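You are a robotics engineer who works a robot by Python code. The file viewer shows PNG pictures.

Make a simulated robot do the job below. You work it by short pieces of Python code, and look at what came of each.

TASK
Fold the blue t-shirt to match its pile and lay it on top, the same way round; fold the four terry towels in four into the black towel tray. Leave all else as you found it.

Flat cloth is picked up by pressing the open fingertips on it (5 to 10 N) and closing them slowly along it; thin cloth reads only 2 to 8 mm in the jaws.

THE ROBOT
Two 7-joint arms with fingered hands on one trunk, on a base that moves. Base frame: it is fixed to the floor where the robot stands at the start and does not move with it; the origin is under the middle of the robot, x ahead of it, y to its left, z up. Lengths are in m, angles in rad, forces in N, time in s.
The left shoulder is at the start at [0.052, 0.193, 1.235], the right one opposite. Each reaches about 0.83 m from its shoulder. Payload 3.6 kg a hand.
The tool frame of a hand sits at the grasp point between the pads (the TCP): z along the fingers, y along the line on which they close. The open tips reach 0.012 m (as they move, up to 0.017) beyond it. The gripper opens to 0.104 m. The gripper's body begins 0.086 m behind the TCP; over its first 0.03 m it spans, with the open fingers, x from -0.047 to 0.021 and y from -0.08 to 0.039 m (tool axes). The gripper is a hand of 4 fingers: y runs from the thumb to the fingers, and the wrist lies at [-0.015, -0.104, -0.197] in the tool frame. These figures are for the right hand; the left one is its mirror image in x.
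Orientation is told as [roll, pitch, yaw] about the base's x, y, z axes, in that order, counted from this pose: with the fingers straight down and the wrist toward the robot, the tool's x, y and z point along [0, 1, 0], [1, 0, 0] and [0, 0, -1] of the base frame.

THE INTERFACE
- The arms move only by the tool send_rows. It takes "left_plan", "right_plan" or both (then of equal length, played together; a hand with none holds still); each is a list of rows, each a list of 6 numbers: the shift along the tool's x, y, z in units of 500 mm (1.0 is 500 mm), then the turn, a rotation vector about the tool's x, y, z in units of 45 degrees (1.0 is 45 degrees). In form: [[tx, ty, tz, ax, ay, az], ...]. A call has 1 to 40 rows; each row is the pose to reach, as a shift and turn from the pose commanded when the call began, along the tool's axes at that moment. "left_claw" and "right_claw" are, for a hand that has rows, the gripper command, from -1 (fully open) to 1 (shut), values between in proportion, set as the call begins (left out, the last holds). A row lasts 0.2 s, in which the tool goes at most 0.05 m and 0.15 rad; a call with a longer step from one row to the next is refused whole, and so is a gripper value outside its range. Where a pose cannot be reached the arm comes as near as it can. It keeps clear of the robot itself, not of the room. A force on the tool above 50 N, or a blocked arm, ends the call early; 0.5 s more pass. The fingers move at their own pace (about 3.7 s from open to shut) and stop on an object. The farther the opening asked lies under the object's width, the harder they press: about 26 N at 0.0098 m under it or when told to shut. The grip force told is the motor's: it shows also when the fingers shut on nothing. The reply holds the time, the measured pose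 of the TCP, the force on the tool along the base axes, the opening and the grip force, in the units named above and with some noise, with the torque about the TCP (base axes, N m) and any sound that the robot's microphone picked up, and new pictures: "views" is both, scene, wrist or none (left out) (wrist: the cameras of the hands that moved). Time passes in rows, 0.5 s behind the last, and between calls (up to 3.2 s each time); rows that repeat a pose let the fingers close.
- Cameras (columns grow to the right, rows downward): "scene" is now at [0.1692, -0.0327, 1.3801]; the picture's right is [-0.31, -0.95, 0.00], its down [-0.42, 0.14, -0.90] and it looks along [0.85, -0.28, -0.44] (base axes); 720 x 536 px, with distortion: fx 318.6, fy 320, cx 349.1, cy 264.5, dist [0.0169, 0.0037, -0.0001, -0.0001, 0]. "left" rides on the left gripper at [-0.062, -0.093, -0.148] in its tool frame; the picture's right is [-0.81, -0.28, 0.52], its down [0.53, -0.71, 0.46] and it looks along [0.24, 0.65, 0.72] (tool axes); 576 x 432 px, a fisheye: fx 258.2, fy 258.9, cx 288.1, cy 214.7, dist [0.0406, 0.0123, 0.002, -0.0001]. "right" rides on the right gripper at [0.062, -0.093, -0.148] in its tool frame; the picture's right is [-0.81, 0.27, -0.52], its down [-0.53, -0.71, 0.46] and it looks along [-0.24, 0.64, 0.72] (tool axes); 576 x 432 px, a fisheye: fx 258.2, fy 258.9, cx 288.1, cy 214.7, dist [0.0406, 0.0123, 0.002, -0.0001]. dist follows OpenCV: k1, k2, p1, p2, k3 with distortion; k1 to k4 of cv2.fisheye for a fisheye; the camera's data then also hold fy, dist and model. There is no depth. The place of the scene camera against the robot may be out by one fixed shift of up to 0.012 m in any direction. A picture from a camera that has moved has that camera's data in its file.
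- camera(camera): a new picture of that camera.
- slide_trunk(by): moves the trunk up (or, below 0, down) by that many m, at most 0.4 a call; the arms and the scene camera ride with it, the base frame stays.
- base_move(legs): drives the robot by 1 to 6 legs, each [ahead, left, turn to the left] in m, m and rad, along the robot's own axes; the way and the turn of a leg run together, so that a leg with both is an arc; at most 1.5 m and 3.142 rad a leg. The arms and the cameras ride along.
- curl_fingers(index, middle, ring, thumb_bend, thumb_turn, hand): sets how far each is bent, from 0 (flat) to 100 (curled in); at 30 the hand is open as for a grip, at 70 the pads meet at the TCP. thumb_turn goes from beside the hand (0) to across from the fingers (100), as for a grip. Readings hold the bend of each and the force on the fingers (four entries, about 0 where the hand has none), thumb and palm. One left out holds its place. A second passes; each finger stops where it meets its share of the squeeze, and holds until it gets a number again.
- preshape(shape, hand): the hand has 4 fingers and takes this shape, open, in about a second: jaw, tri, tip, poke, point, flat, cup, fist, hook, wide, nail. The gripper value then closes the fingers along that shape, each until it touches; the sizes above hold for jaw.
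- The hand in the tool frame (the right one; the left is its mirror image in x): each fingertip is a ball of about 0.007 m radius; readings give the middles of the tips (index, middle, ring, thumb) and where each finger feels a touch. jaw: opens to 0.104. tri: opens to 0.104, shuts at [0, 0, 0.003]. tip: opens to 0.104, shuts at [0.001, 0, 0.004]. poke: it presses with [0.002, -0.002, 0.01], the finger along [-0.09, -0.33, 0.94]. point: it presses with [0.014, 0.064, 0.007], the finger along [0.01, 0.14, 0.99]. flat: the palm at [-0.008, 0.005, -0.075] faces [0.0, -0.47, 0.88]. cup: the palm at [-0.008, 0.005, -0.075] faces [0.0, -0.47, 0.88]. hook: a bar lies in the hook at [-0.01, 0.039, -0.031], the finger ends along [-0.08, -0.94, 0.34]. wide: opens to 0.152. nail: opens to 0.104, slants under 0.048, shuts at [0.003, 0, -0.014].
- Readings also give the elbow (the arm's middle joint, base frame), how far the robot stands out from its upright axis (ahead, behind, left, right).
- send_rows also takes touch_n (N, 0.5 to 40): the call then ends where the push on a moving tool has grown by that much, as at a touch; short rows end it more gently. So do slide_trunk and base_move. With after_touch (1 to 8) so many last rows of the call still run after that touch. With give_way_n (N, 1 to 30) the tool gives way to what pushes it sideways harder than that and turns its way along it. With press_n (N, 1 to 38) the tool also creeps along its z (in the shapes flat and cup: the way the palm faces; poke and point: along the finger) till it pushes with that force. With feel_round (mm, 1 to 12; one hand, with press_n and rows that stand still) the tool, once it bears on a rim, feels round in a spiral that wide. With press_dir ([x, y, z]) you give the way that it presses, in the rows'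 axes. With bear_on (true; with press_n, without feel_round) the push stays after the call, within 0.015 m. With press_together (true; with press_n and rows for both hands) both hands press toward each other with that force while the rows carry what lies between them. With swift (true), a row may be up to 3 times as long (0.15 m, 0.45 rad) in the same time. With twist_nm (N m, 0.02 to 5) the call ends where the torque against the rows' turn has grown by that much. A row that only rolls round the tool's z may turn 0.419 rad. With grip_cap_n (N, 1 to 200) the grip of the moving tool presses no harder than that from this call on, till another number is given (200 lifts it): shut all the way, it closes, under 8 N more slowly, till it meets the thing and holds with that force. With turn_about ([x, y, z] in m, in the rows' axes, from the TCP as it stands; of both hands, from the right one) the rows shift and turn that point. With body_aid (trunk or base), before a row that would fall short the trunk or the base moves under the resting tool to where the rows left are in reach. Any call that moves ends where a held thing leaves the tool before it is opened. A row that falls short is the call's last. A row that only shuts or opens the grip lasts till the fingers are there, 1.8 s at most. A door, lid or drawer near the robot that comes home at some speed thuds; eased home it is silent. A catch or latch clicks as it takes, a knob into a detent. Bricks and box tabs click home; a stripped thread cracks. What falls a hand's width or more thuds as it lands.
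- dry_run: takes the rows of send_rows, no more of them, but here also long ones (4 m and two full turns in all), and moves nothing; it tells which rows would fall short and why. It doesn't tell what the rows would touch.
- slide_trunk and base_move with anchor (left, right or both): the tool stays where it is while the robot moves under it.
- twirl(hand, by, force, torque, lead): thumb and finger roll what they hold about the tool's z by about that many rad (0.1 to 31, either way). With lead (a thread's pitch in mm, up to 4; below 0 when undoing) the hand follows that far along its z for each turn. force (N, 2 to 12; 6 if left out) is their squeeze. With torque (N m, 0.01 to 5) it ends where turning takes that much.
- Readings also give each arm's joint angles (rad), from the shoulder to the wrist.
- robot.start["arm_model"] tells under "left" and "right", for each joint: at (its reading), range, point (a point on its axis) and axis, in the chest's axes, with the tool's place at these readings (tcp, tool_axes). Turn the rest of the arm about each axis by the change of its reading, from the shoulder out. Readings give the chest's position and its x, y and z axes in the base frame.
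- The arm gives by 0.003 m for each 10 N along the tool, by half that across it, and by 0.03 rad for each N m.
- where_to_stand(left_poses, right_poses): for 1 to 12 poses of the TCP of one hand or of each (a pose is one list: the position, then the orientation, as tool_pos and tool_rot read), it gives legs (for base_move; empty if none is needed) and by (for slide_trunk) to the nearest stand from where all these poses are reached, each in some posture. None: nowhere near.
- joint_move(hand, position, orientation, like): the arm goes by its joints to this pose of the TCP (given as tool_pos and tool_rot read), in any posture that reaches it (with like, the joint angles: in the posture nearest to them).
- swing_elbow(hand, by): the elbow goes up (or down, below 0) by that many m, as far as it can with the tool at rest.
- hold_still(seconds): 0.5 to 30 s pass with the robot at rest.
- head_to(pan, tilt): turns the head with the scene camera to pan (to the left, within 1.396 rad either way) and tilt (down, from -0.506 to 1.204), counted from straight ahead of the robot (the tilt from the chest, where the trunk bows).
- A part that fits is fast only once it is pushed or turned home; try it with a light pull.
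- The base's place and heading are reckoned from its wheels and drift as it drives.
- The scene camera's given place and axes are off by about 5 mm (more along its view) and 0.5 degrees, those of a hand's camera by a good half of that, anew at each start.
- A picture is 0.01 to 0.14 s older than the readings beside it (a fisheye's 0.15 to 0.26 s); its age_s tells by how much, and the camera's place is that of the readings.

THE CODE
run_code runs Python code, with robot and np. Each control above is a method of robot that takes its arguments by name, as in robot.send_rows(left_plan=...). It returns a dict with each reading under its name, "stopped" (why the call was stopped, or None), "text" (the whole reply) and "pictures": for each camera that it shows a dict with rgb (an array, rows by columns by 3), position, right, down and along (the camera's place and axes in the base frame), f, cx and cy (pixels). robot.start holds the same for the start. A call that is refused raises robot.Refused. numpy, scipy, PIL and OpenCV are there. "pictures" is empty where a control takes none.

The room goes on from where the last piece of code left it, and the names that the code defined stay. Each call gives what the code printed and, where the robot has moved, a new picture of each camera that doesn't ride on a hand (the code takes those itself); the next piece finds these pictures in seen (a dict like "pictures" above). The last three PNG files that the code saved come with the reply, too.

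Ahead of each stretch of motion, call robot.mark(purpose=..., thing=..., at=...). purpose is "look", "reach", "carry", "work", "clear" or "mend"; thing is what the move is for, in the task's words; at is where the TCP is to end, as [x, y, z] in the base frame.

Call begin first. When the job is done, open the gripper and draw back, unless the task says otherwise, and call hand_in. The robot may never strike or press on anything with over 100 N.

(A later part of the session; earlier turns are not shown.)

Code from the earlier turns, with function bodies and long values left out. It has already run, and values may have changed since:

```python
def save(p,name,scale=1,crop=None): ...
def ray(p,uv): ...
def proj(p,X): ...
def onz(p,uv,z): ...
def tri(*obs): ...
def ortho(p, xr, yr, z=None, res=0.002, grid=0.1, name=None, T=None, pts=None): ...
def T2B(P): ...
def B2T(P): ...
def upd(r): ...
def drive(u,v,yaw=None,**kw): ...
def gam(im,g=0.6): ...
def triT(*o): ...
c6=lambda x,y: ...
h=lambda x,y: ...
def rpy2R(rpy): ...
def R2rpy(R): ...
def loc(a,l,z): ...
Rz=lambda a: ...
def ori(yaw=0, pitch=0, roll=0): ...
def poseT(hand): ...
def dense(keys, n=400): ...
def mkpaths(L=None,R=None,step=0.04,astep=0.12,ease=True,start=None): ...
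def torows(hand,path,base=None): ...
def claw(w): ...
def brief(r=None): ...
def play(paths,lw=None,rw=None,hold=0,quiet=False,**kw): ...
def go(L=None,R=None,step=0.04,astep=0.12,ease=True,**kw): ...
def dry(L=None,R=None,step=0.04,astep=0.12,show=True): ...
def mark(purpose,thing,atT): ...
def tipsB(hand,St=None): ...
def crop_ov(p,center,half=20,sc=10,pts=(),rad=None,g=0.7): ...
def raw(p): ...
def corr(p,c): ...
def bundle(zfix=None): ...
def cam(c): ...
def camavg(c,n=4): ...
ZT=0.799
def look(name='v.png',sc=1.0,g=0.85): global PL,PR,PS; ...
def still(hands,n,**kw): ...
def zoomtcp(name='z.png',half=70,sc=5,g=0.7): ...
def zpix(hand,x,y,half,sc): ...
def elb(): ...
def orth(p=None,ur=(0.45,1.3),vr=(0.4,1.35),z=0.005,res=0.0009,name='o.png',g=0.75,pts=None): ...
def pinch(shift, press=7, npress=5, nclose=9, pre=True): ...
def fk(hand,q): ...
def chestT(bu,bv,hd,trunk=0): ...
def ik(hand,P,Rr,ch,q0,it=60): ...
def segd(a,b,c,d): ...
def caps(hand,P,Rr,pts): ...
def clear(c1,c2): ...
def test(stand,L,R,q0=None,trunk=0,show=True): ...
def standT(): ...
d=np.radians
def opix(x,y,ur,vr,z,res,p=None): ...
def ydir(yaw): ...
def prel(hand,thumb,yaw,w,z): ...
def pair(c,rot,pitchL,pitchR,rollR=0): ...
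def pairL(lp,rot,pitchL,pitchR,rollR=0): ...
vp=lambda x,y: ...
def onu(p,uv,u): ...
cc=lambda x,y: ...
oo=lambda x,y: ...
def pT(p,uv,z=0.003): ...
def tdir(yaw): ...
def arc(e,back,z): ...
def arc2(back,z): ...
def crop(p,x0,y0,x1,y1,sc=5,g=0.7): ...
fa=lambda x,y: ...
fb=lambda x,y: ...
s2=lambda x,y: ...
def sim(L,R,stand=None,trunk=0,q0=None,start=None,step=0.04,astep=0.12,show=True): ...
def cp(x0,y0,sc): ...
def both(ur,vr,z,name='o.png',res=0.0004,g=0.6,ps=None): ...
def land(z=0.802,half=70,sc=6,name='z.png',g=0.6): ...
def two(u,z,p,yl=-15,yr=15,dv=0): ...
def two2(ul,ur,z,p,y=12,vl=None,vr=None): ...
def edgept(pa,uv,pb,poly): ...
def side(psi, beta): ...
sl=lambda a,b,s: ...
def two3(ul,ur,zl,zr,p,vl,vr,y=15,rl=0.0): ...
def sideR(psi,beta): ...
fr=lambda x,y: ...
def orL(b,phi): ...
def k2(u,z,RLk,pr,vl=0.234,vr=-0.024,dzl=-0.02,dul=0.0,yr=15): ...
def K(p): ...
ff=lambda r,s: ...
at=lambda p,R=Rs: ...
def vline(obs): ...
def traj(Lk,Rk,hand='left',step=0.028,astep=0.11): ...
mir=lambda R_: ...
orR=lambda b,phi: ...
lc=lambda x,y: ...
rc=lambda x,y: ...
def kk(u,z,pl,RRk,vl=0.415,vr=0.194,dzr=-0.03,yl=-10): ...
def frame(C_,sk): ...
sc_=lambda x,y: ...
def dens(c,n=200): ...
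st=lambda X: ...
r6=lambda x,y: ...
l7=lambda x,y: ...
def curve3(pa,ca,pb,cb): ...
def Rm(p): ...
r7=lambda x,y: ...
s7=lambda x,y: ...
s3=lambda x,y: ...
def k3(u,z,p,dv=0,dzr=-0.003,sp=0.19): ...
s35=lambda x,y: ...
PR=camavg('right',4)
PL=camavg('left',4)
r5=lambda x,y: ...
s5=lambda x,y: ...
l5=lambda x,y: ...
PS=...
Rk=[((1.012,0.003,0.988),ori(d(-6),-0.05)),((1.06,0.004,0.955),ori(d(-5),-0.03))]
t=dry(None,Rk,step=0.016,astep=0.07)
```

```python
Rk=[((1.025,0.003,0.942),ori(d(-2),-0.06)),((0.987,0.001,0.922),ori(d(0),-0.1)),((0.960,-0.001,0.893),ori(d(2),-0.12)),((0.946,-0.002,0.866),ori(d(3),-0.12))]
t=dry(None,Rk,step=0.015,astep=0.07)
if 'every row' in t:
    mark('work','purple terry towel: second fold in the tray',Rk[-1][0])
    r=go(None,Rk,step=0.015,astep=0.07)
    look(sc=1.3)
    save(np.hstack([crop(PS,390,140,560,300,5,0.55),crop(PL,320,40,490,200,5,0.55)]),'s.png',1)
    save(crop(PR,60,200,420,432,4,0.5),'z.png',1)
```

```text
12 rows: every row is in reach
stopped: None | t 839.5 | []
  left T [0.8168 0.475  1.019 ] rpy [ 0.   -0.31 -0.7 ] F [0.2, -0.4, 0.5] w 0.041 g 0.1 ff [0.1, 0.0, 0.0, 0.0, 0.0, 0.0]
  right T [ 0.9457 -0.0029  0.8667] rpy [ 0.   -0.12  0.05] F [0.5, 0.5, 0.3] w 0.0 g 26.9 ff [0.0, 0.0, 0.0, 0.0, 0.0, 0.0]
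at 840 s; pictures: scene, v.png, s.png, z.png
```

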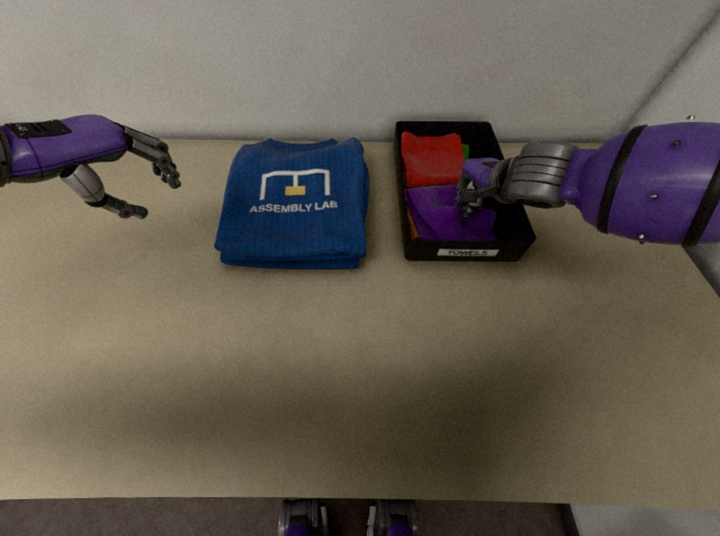

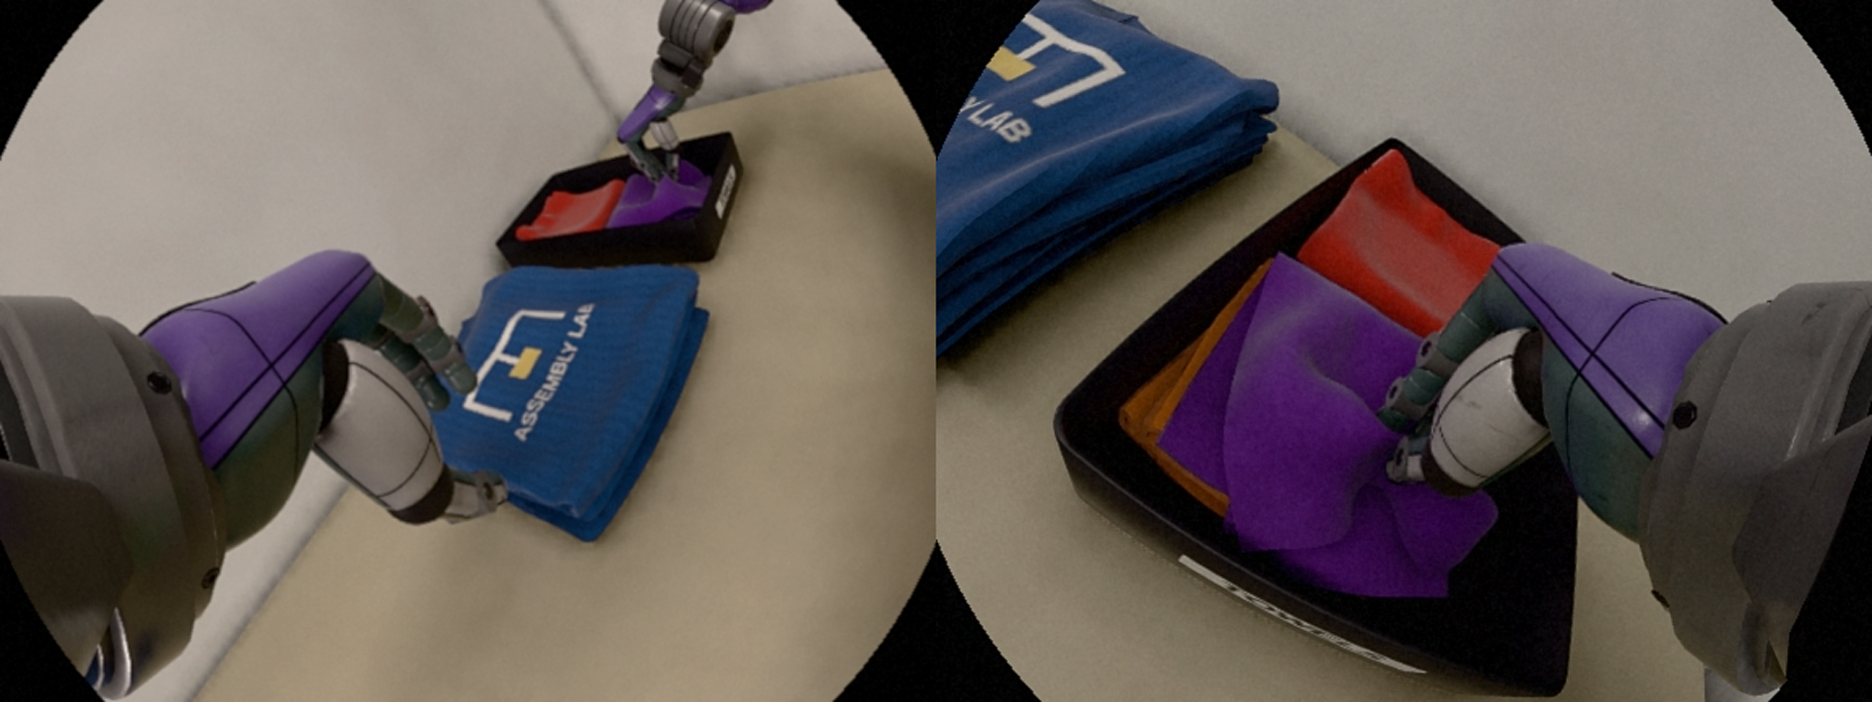

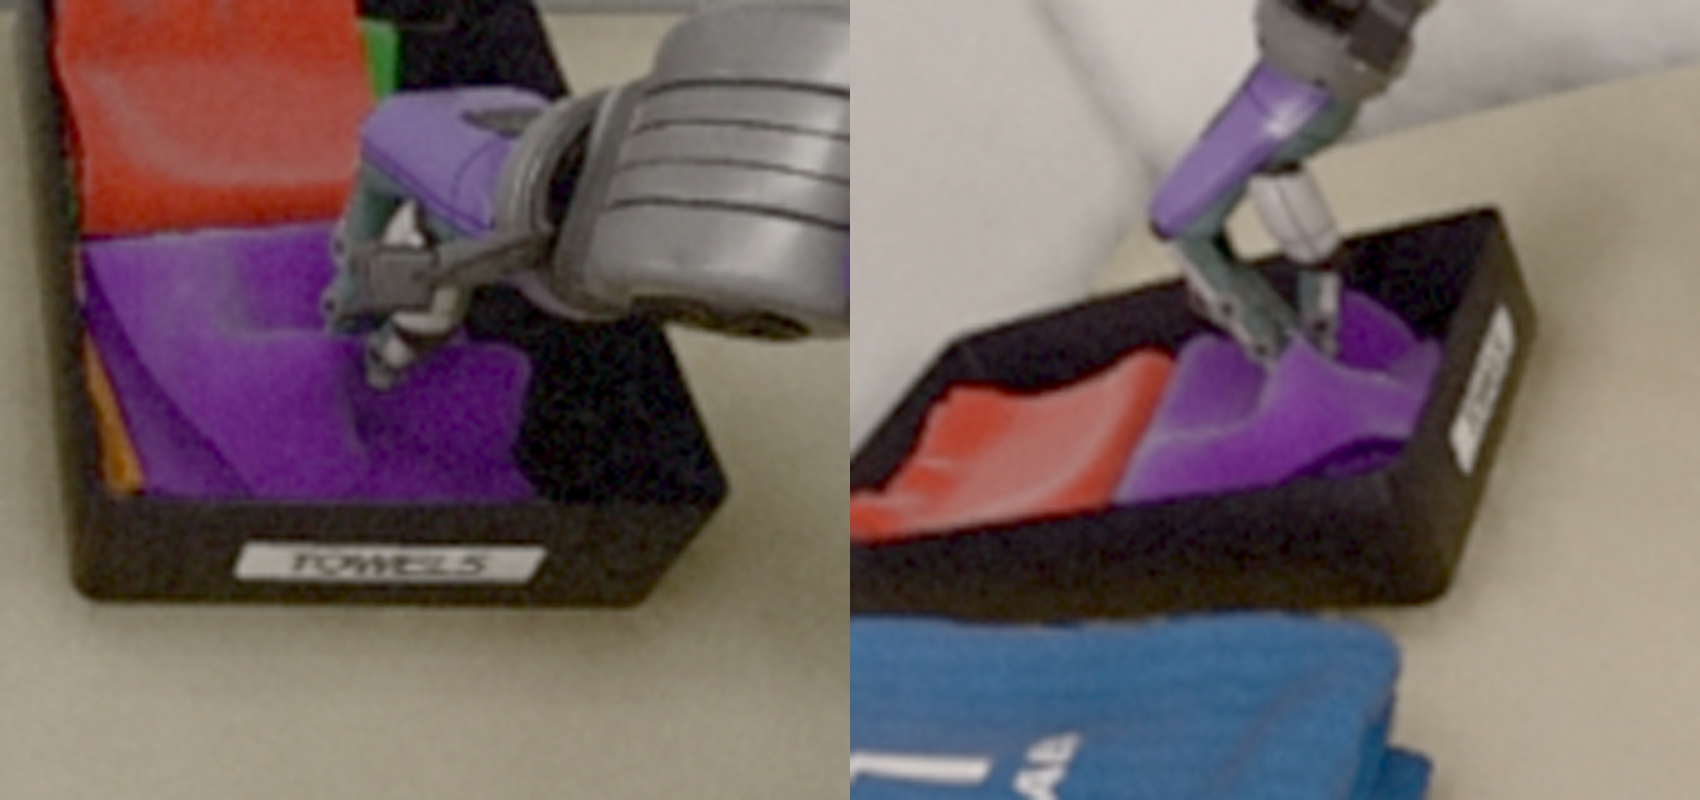

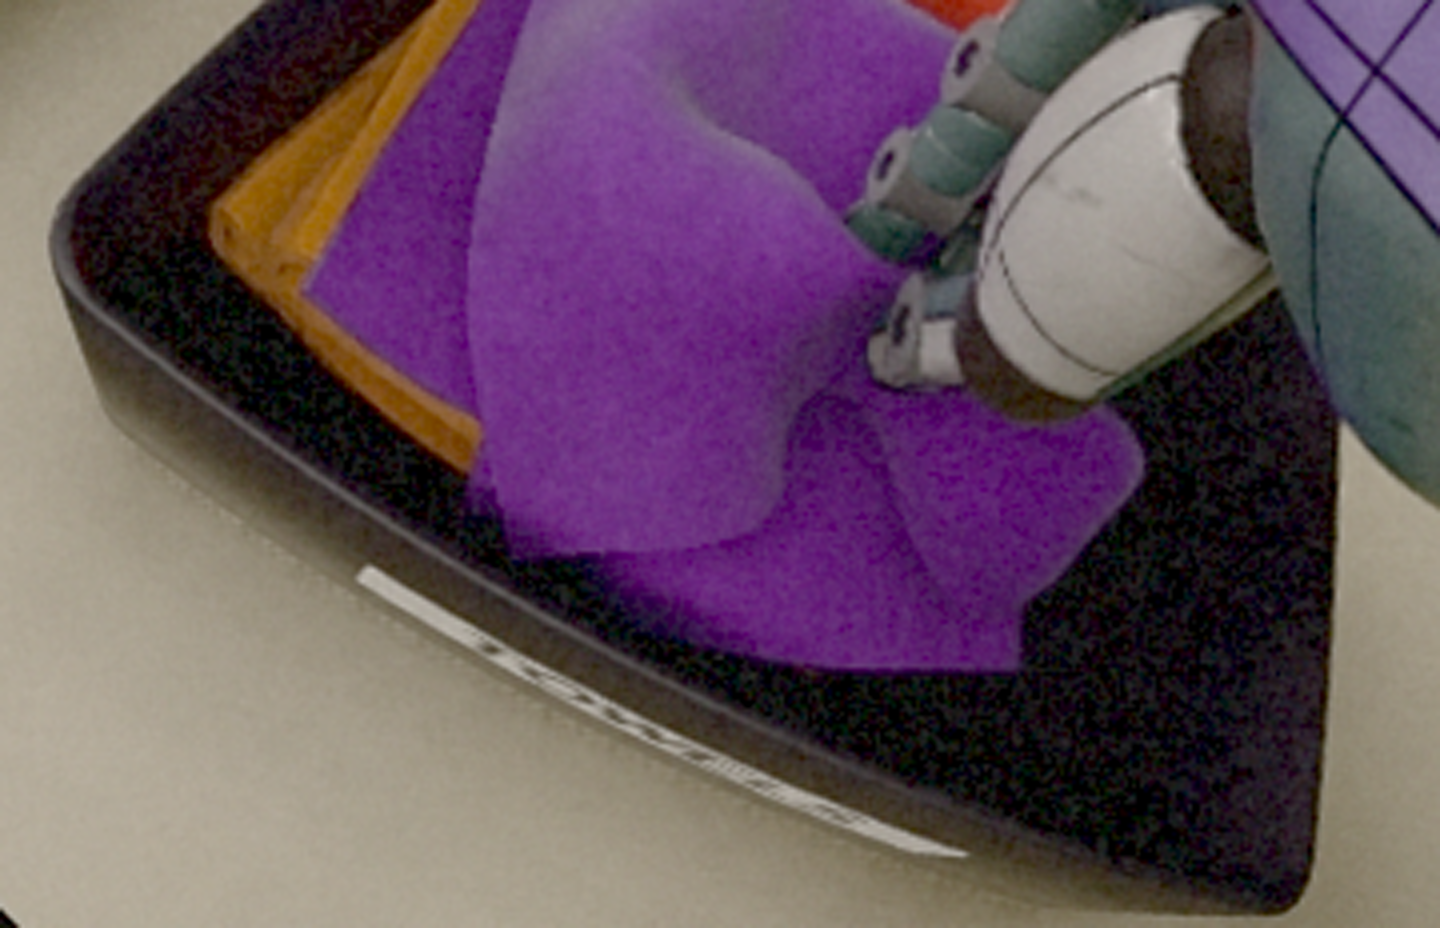

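```python
r4=lambda x,y:(60+x/4,200+y/4)
for n,p,zz in [('under corner',(305,292),0.825),('near-layer corner',(470,510),0.825),('lower fold corner',(1020,668),0.815),('top left corner',(515,555),0.84),('top right corner',(985,650),0.84),('top right sh',(1143,465),0.86)]:
    print(n,np.round(pT(PR,r4(*p),zz-ZT),3))
print('fold left',triT((PR,rc(1279,252)),(PS,(390+83/5,140+240/5))))
```

```text
under corner [0.895 0.083 0.825]
near-layer corner [0.879 0.039 0.825]
lower fold corner [ 0.904 -0.081  0.815]
top left corner [0.872 0.031 0.84 ]
top right corner [ 0.895 -0.054  0.84 ]
top right sh [ 0.936 -0.068  0.86 ]
fold left (array([1.0147, 0.0953, 0.8488]), [[0.3, -0.6], [0.0, 0.3]])
at 840 s; pictures: none, as the robot has not moved
```

```python
Rq=ori(d(3),-0.12)
mark('clear','purple terry towel',(0.945,0.0,0.93))
r=go(None,[((0.953,0.0,0.88),Rq)],step=0.012,astep=0.07)
r=still(('right',),7,right_claw=claw(0.055))
r=go(None,[((0.952,0.0,0.895),Rq),((0.948,0.0,0.93),Rq)],step=0.018,astep=0.07)
look(sc=1.3)
save(np.hstack([crop(PS,390,140,560,300,5,0.55),crop(PL,320,40,490,200,5,0.55)]),'s.png',1)
save(crop(PR,60,160,420,432,4,0.5),'z.png',1)
```

```text
stopped: None | t 840.4 | []
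  left T [0.8169 0.475  1.019 ] rpy [ 0.   -0.31 -0.7 ] F [0.3, -0.3, 0.5] w 0.041 g 0.0 ff [0.0, 0.0, 0.0, 0.0, 0.0, 0.0]
  right T [0.9533 0.0006 0.8799] rpy [-0.   -0.12  0.06] F [0.3, 0.3, -0.3] w 0.0 g 25.8 ff [0.1, 0.0, 0.1, 0.0, 0.0, 0.0]
stopped: None | t 843.0 | []
  left T [0.8169 0.475  1.019 ] rpy [ 0.   -0.31 -0.7 ] F [0.2, -0.2, 0.7] w 0.041 g 0.0 ff [0.0, 0.0, 0.0, 0.0, 0.1, 0.0]
  right T [0.9531 0.0005 0.8796] rpy [ 0.   -0.12  0.06] F [0.4, 0.3, -0.3] w 0.0554 g 0.0 ff [0.1, 0.1, 0.0, 0.1, 0.1, 0.0]
stopped: None | t 844.2 | []
  left T [0.8168 0.4751 1.0189] rpy [ 0.   -0.31 -0.7 ] F [0.2, -0.2, 0.6] w 0.041 g 0.2 ff [0.0, 0.0, 0.0, 0.1, 0.0, 0.0]
  right T [0.9479 0.     0.9303] rpy [ 0.   -0.12  0.05] F [0.5, 0.1, 0.1] w 0.0554 g 0.1 ff [0.0, 0.0, 0.1, 0.0, 0.0, 0.0]
at 844 s; pictures: scene, v.png, s.png, z.png
```

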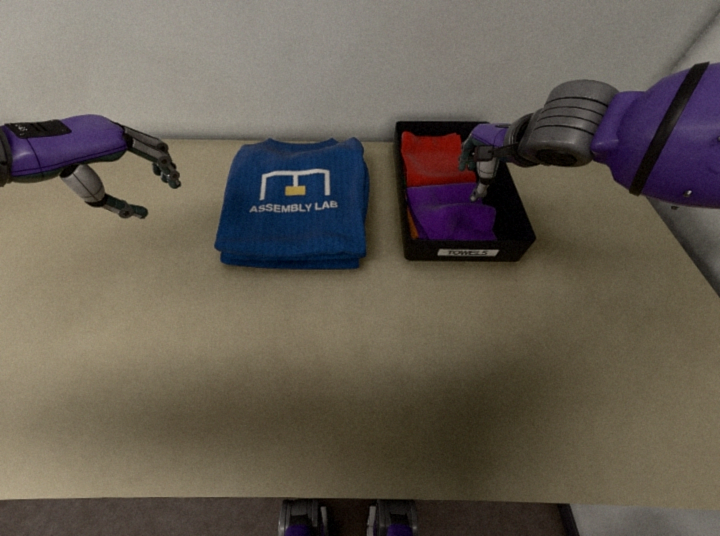

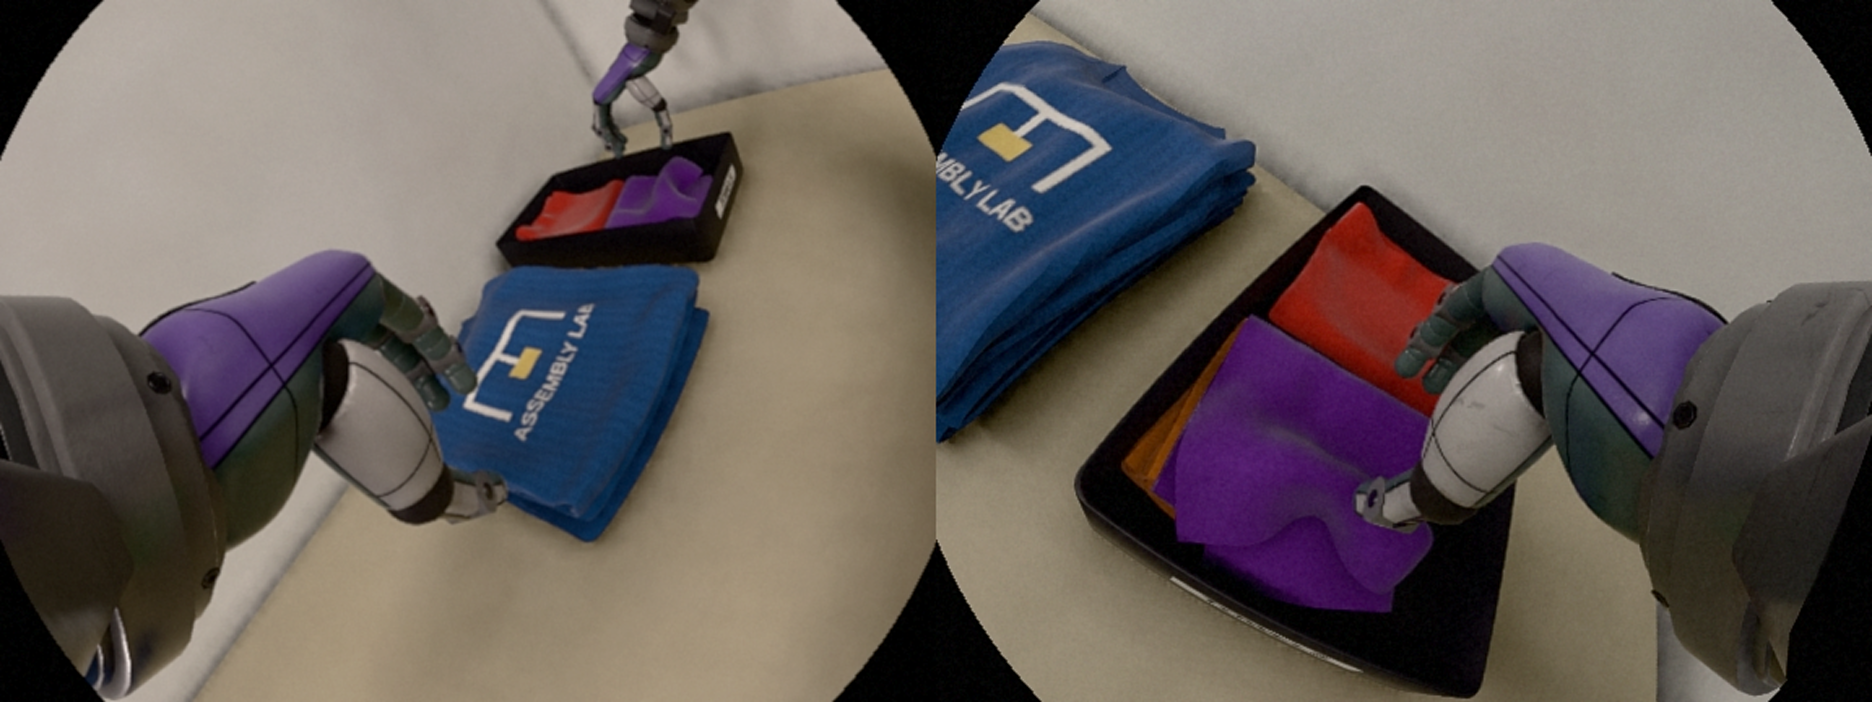

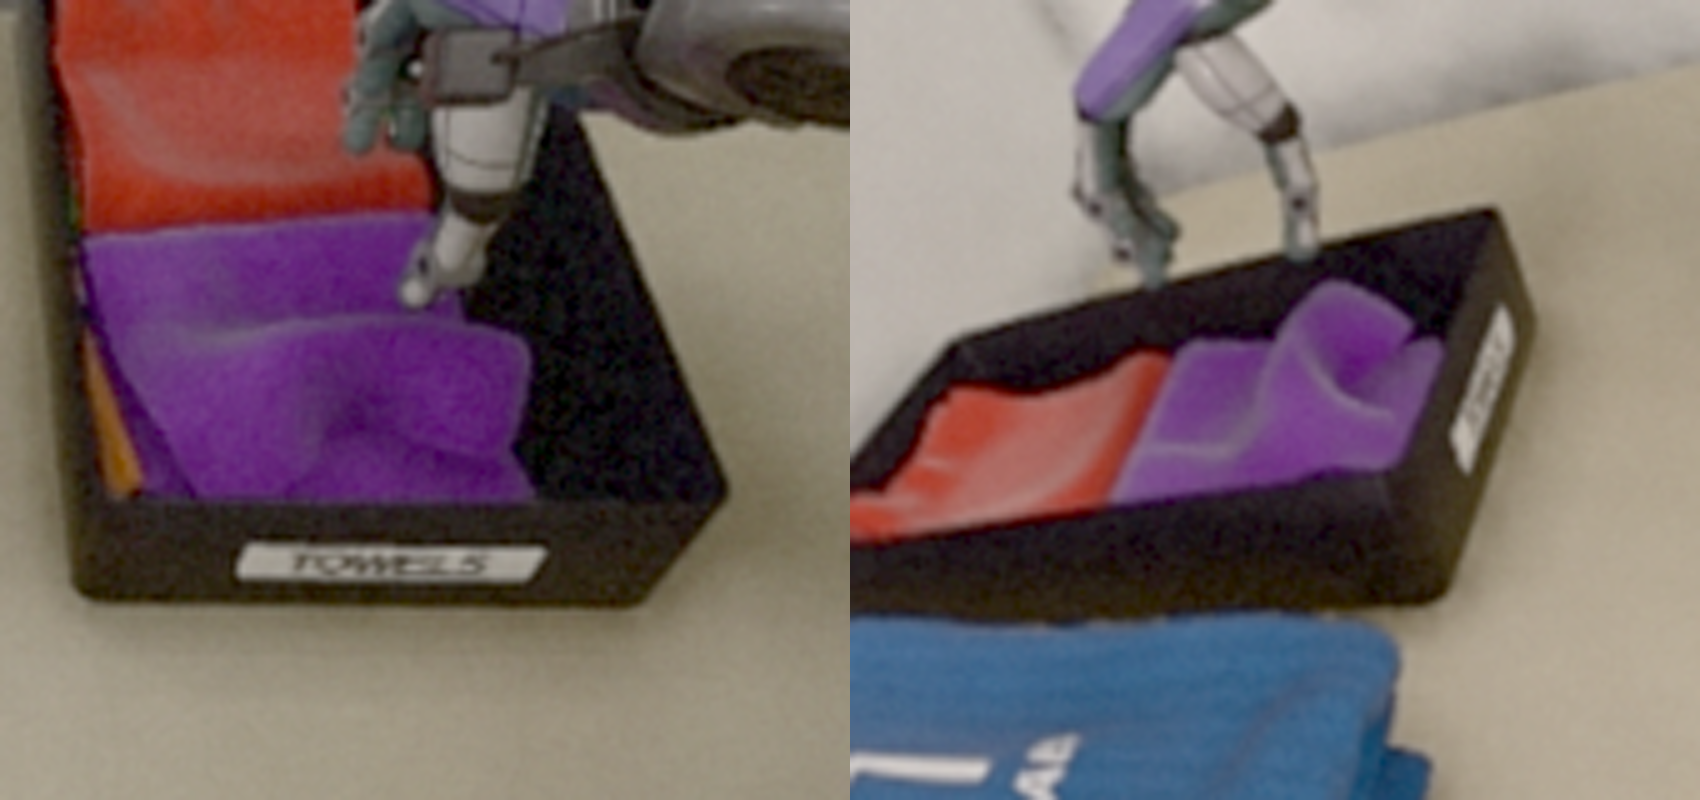

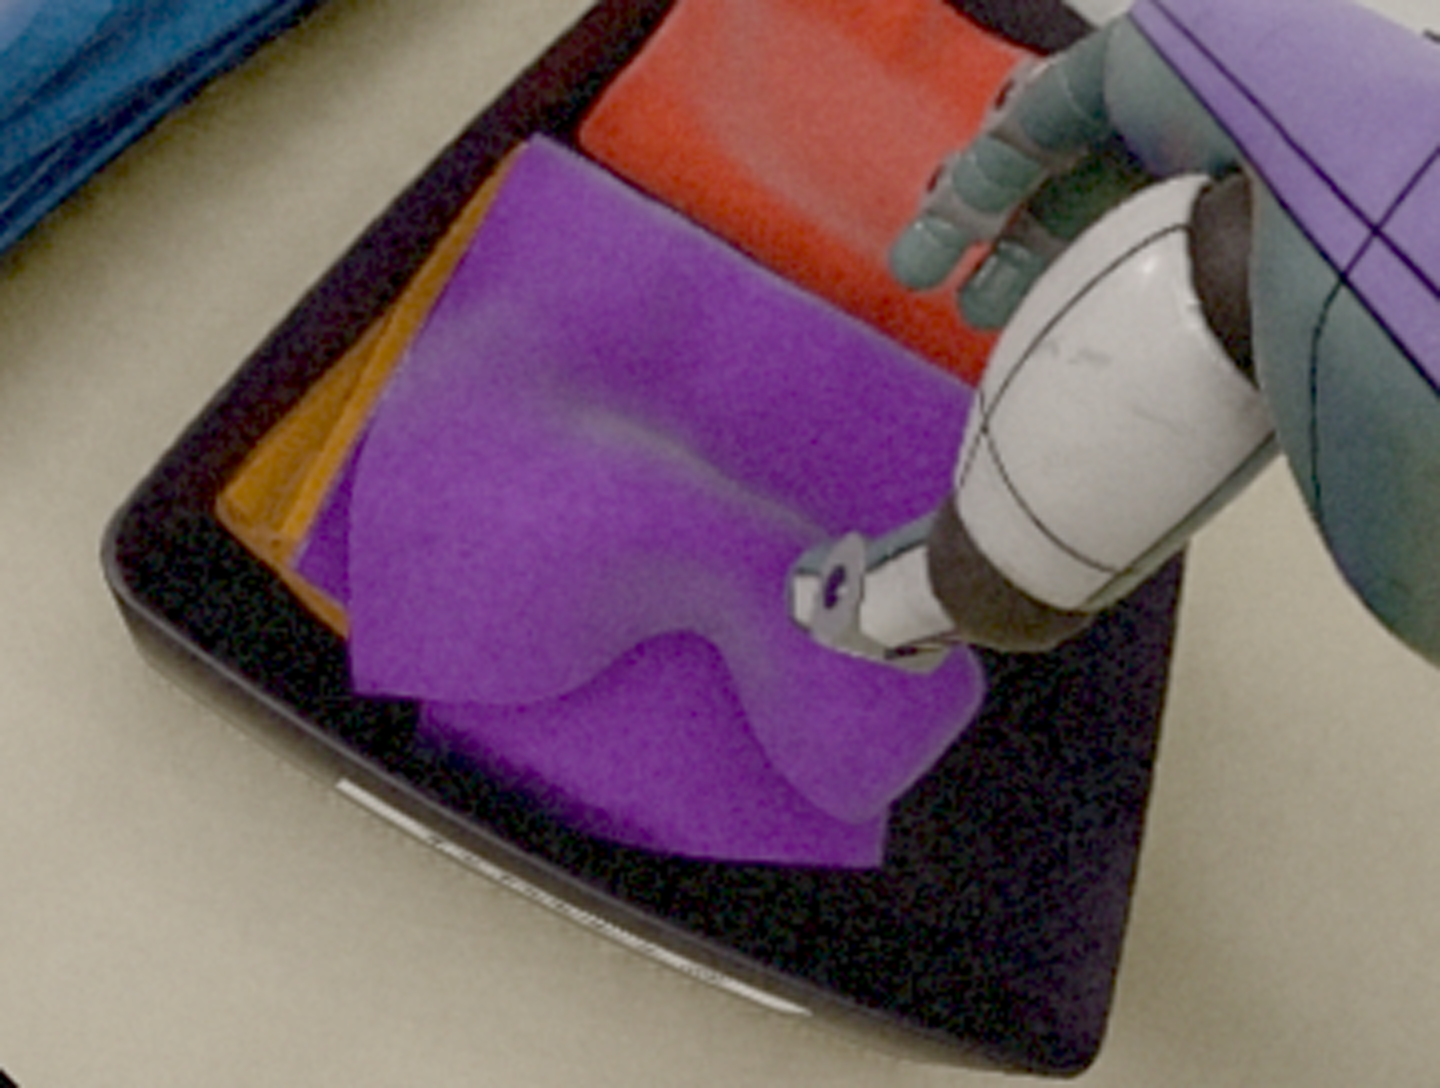

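```python
s5=lambda x,y:(390+x/5,140+y/5); l5=lambda x,y:(320+(x-850)/5,40+y/5); r4=lambda x,y:(60+x/4,160+y/4)
print('ridge'); E=curve3(PL,[l5(*p) for p in [(1330,283),(1300,305),(1280,345),(1258,400),(1235,450)]],PS,[s5(*p) for p in [(528,345),(490,328),(430,317),(360,317),(290,325),(230,340),(170,345)]])
print('edge'); E=curve3(PR,[r4(*p) for p in [(358,692),(520,703),(600,672),(680,632),(735,690),(780,770),(865,820)]],PS,[s5(*p) for p in [(215,530),(270,505),(295,485),(330,450),(365,432),(410,440),(460,458),(510,455)]])
print('fold right',triT((PS,s5(440,213)),(PL,l5(1190,340))))
print('top right corner',triT((PS,s5(508,455)),(PL,l5(1413,325)),(PR,r4(870,818))))
print('lower fold corner',pT(PR,r4(882,866),0.016),'top left',pT(PR,r4(358,692),0.03))
```

```text
ridge
[0.867 0.095 0.941] 0.1 117
[ 0.942 -0.027  0.877] 0.2 32
[ 0.966 -0.039  0.853] 0.2 34
[ 1.013 -0.076  0.803] 0.2 26
[ 1.061 -0.109  0.753] 0.2 23
edge
[0.879 0.055 0.826] 1.5 0
[0.895 0.024 0.831] 0.2 31
[0.915 0.009 0.82 ] 0.2 42
[ 0.943 -0.011  0.798] 0.4 52
[ 0.925 -0.022  0.827] 0.4 74
[ 0.909 -0.037  0.837] 0.6 95
[ 0.906 -0.062  0.838] 0.4 119
fold right (array([ 1.0221, -0.0544,  0.8574]), [[-0.1, -0.1], [0.1, -0.0]])
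top right corner (array([ 0.9063, -0.0621,  0.8382]), [[0.5, -0.2], [-0.2, 0.0], [-1.0, 0.5]])
lower fold corner [ 0.9035 -0.0829  0.815 ] top left [0.8789 0.0558 0.829 ]
at 844 s; pictures: none, as the robot has not moved
```

```python
print(pT(PS,s5(430,317),0.066),pT(PS,s5(290,325),0.06))
Rq=ori(0,-0.05)
mark('work','purple terry towel: smooth its top',(0.91,-0.015,0.855))
r=go(None,[((0.953,-0.016,0.897),Rq)],step=0.005,astep=0.07,rw=0.004)
Rk=[((0.952,-0.016,0.877),Rq),((0.944,-0.016,0.858),Rq),((0.925,-0.016,0.855),Rq),((0.908,-0.016,0.855),Rq),((0.908,-0.016,0.885),Rq),((0.925,-0.012,0.935),Rq)]
r=go(None,Rk,step=0.011,astep=0.07)
look(sc=1.3)
save(np.hstack([crop(PS,390,140,560,300,5,0.55),crop(PL,320,40,490,200,5,0.55)]),'s.png',1)
save(crop(PR,60,160,420,432,4,0.5),'z.png',1)
```

```text
[ 0.9537 -0.0325  0.865 ] [0.9556 0.0207 0.859 ]
stopped: None | t 846.5 | []
  left T [0.8169 0.475  1.019 ] rpy [ 0.   -0.31 -0.7 ] F [0.2, -0.2, 0.6] w 0.041 g 0.0 ff [0.1, 0.1, 0.1, 0.1, 0.1, 0.0]
  right T [ 0.9533 -0.0159  0.8971] rpy [-0.   -0.06  0.01] F [0.5, 0.2, 0.1] w 0.0054 g 0.0 ff [0.1, 0.1, 0.1, 0.0, 0.0, 0.0]
stopped: None | t 850.1 | []
  left T [0.8169 0.475  1.0189] rpy [ 0.   -0.31 -0.7 ] F [0.5, -0.1, 1.0] w 0.041 g 0.1 ff [0.0, 0.0, 0.0, 0.1, 0.0, 0.0]
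  right T [ 0.9258 -0.0122  0.9351] rpy [ 0.01 -0.05 -0.  ] F [0.7, 0.1, -0.1] w 0.0058 g 0.0 ff [0.0, 0.0, 0.0, 0.0, 0.0, 0.1]
at 850 s; pictures: scene, v.png, s.png, z.png
```

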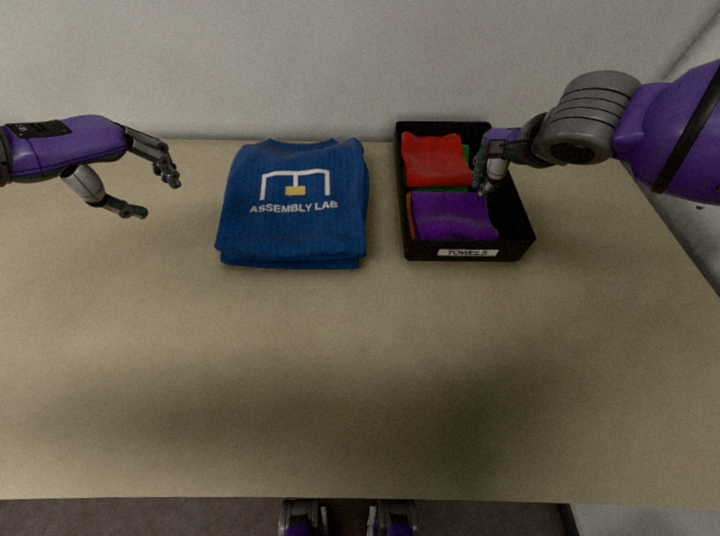

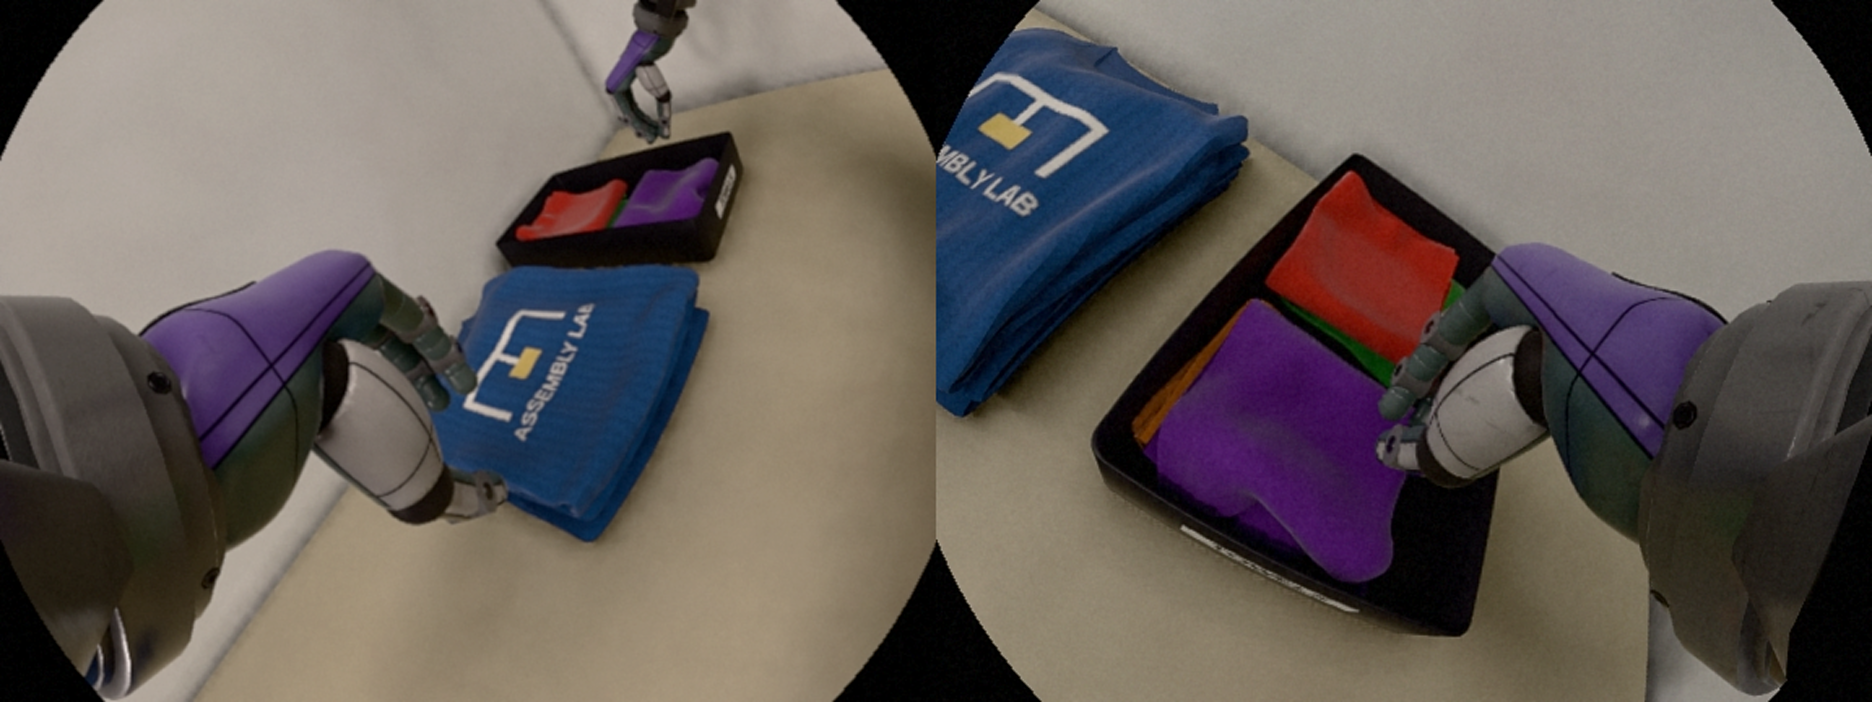

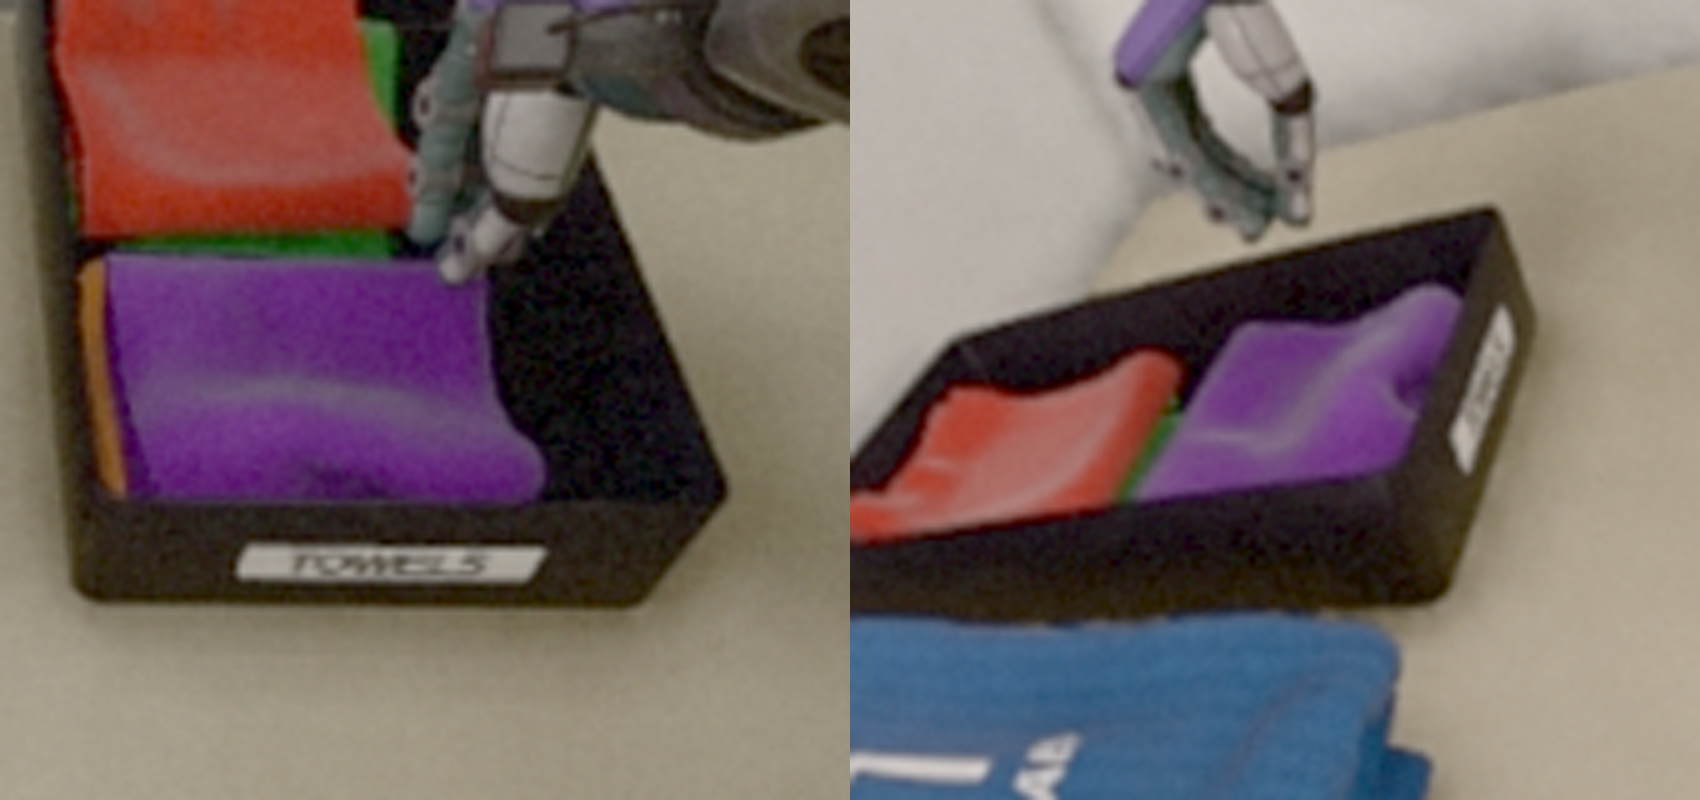

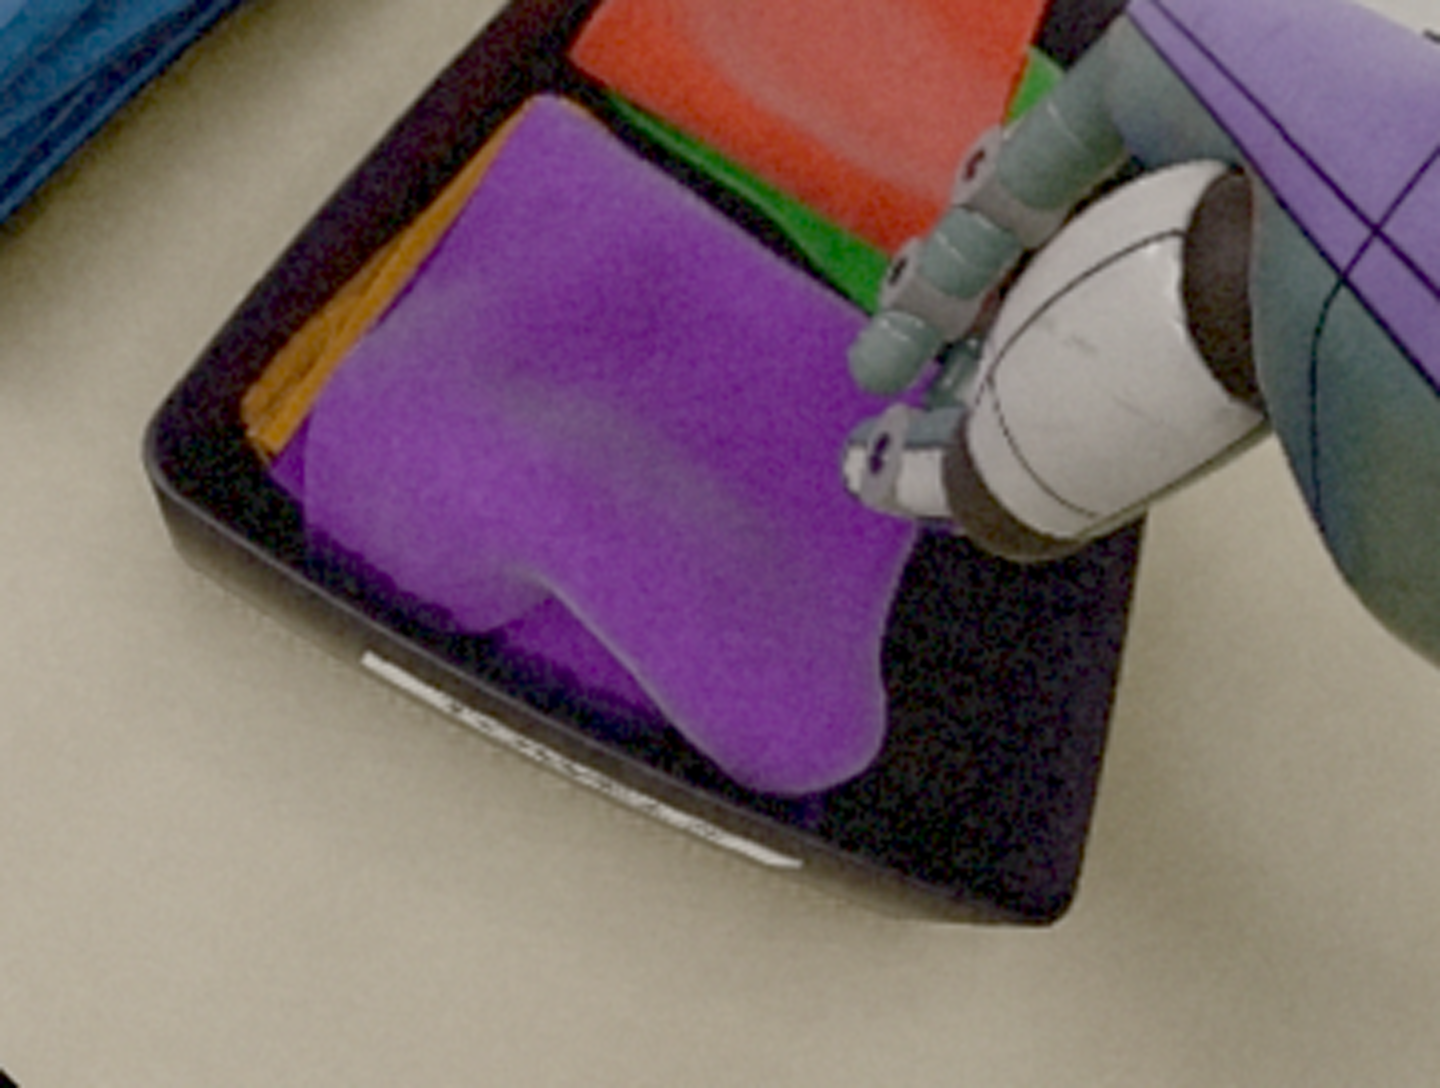

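```python
PL=camavg('left',8); PS=camavg('scene',8); PR=camavg('right',4)
save(np.hstack([crop(PS,400,180,510,255,8,0.5),crop(PL,365,80,465,155,8,0.5)]),'s.png',1)
print('fold right',triT((PS,s5(483,260)),(PL,l5(1240,323))))
print('fold left',triT((PS,s5(106,257)),(PR,r4(535,97))))
print('curl tip',triT((PS,s5(547,468)),(PR,r4(865,765))), 'curl top',triT((PS,s5(530,440)),(PL,l5(1430,284))))
print('arch',triT((PS,s5(335,465)),(PR,r4(530,575))))
print('under corner',pT(PR,r4(270,465),0.024),'orange corner',pT(PR,r4(243,410),0.012),'lower fold corner',pT(PR,r4(818,822),0.018))
print('rim',pT(PR,r4(150,450),0.068),pT(PR,r4(600,725),0.068),pT(PR,r4(1065,915),0.068))
```

```text
fold right (array([ 0.998 , -0.0682,  0.8539]), [[0.0, -0.2], [0.1, 0.1]])
fold left (array([1.0081, 0.087 , 0.848 ]), [[-0.4, -0.6], [0.0, 1.4]])
curl tip (array([ 0.8857, -0.0637,  0.8543]), [[-0.5, 0.2], [1.0, 0.2]]) curl top (array([ 0.8895, -0.056 ,  0.8626]), [[-0.1, 1.4], [-1.0, -0.5]])
arch (array([0.8863, 0.0225, 0.8607]), [[-3.3, -1.5], [4.1, 6.6]])
under corner [0.8912 0.0921 0.823 ] orange corner [0.9025 0.1077 0.811 ] lower fold corner [ 0.8755 -0.0729  0.817 ]
rim [0.869  0.1066 0.867 ] [0.8664 0.0029 0.867 ] [ 0.8644 -0.1202  0.867 ]
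at 850 s; pictures: s.png
```

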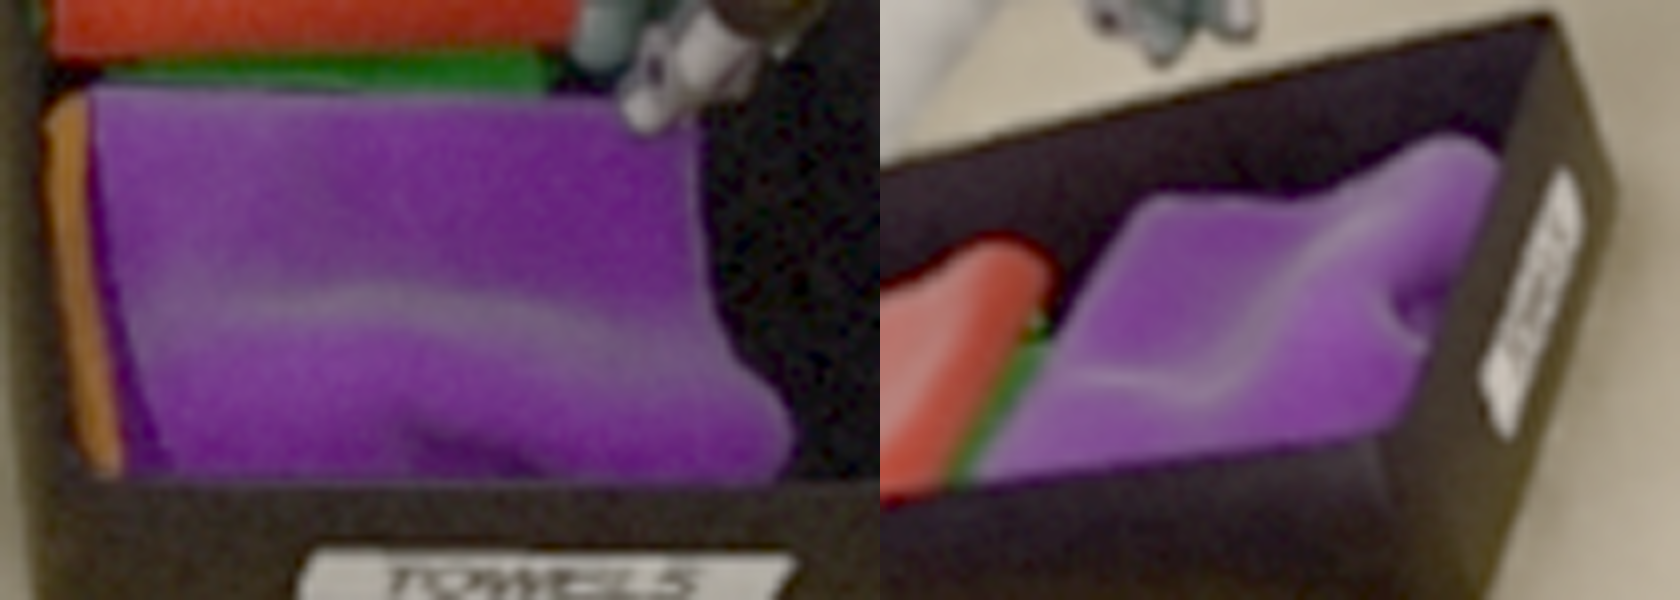

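```python
Rq=ori(0,0.25)
Rk=[((0.900,-0.030,0.895),ori(0,0.18)),((0.894,-0.033,0.868),Rq),((0.913,-0.033,0.866),Rq),((0.932,-0.033,0.864),Rq),((0.937,-0.03,0.89),ori(0,0.18)),((0.935,-0.02,0.94),ori(0,0.0))]
t=dry(None,Rk,step=0.011,astep=0.07)
if 'every row' in t:
    mark('mend','purple terry towel: uncurl its top corner',Rk[3][0])
    r=go(None,Rk,step=0.011,astep=0.07)
    look(sc=1.3)
    save(np.hstack([crop(PS,390,140,560,300,5,0.55),crop(PL,320,40,490,200,5,0.55)]),'s.png',1)
    save(crop(PR,60,160,420,432,4,0.5),'z.png',1)
```

```text
19 rows: every row is in reach
stopped: None | t 854.3 | []
  left T [0.8169 0.475  1.0189] rpy [ 0.   -0.31 -0.7 ] F [0.2, -0.2, 0.6] w 0.041 g 0.2 ff [0.0, 0.0, 0.1, 0.0, 0.0, 0.0]
  right T [ 0.9343 -0.0197  0.9399] rpy [-0.  0. -0.] F [0.3, 0.1, -0.2] w 0.0058 g 0.0 ff [0.1, 0.0, 0.1, 0.1, 0.1, 0.1]
at 854 s; pictures: scene, v.png, s.png, z.png
```

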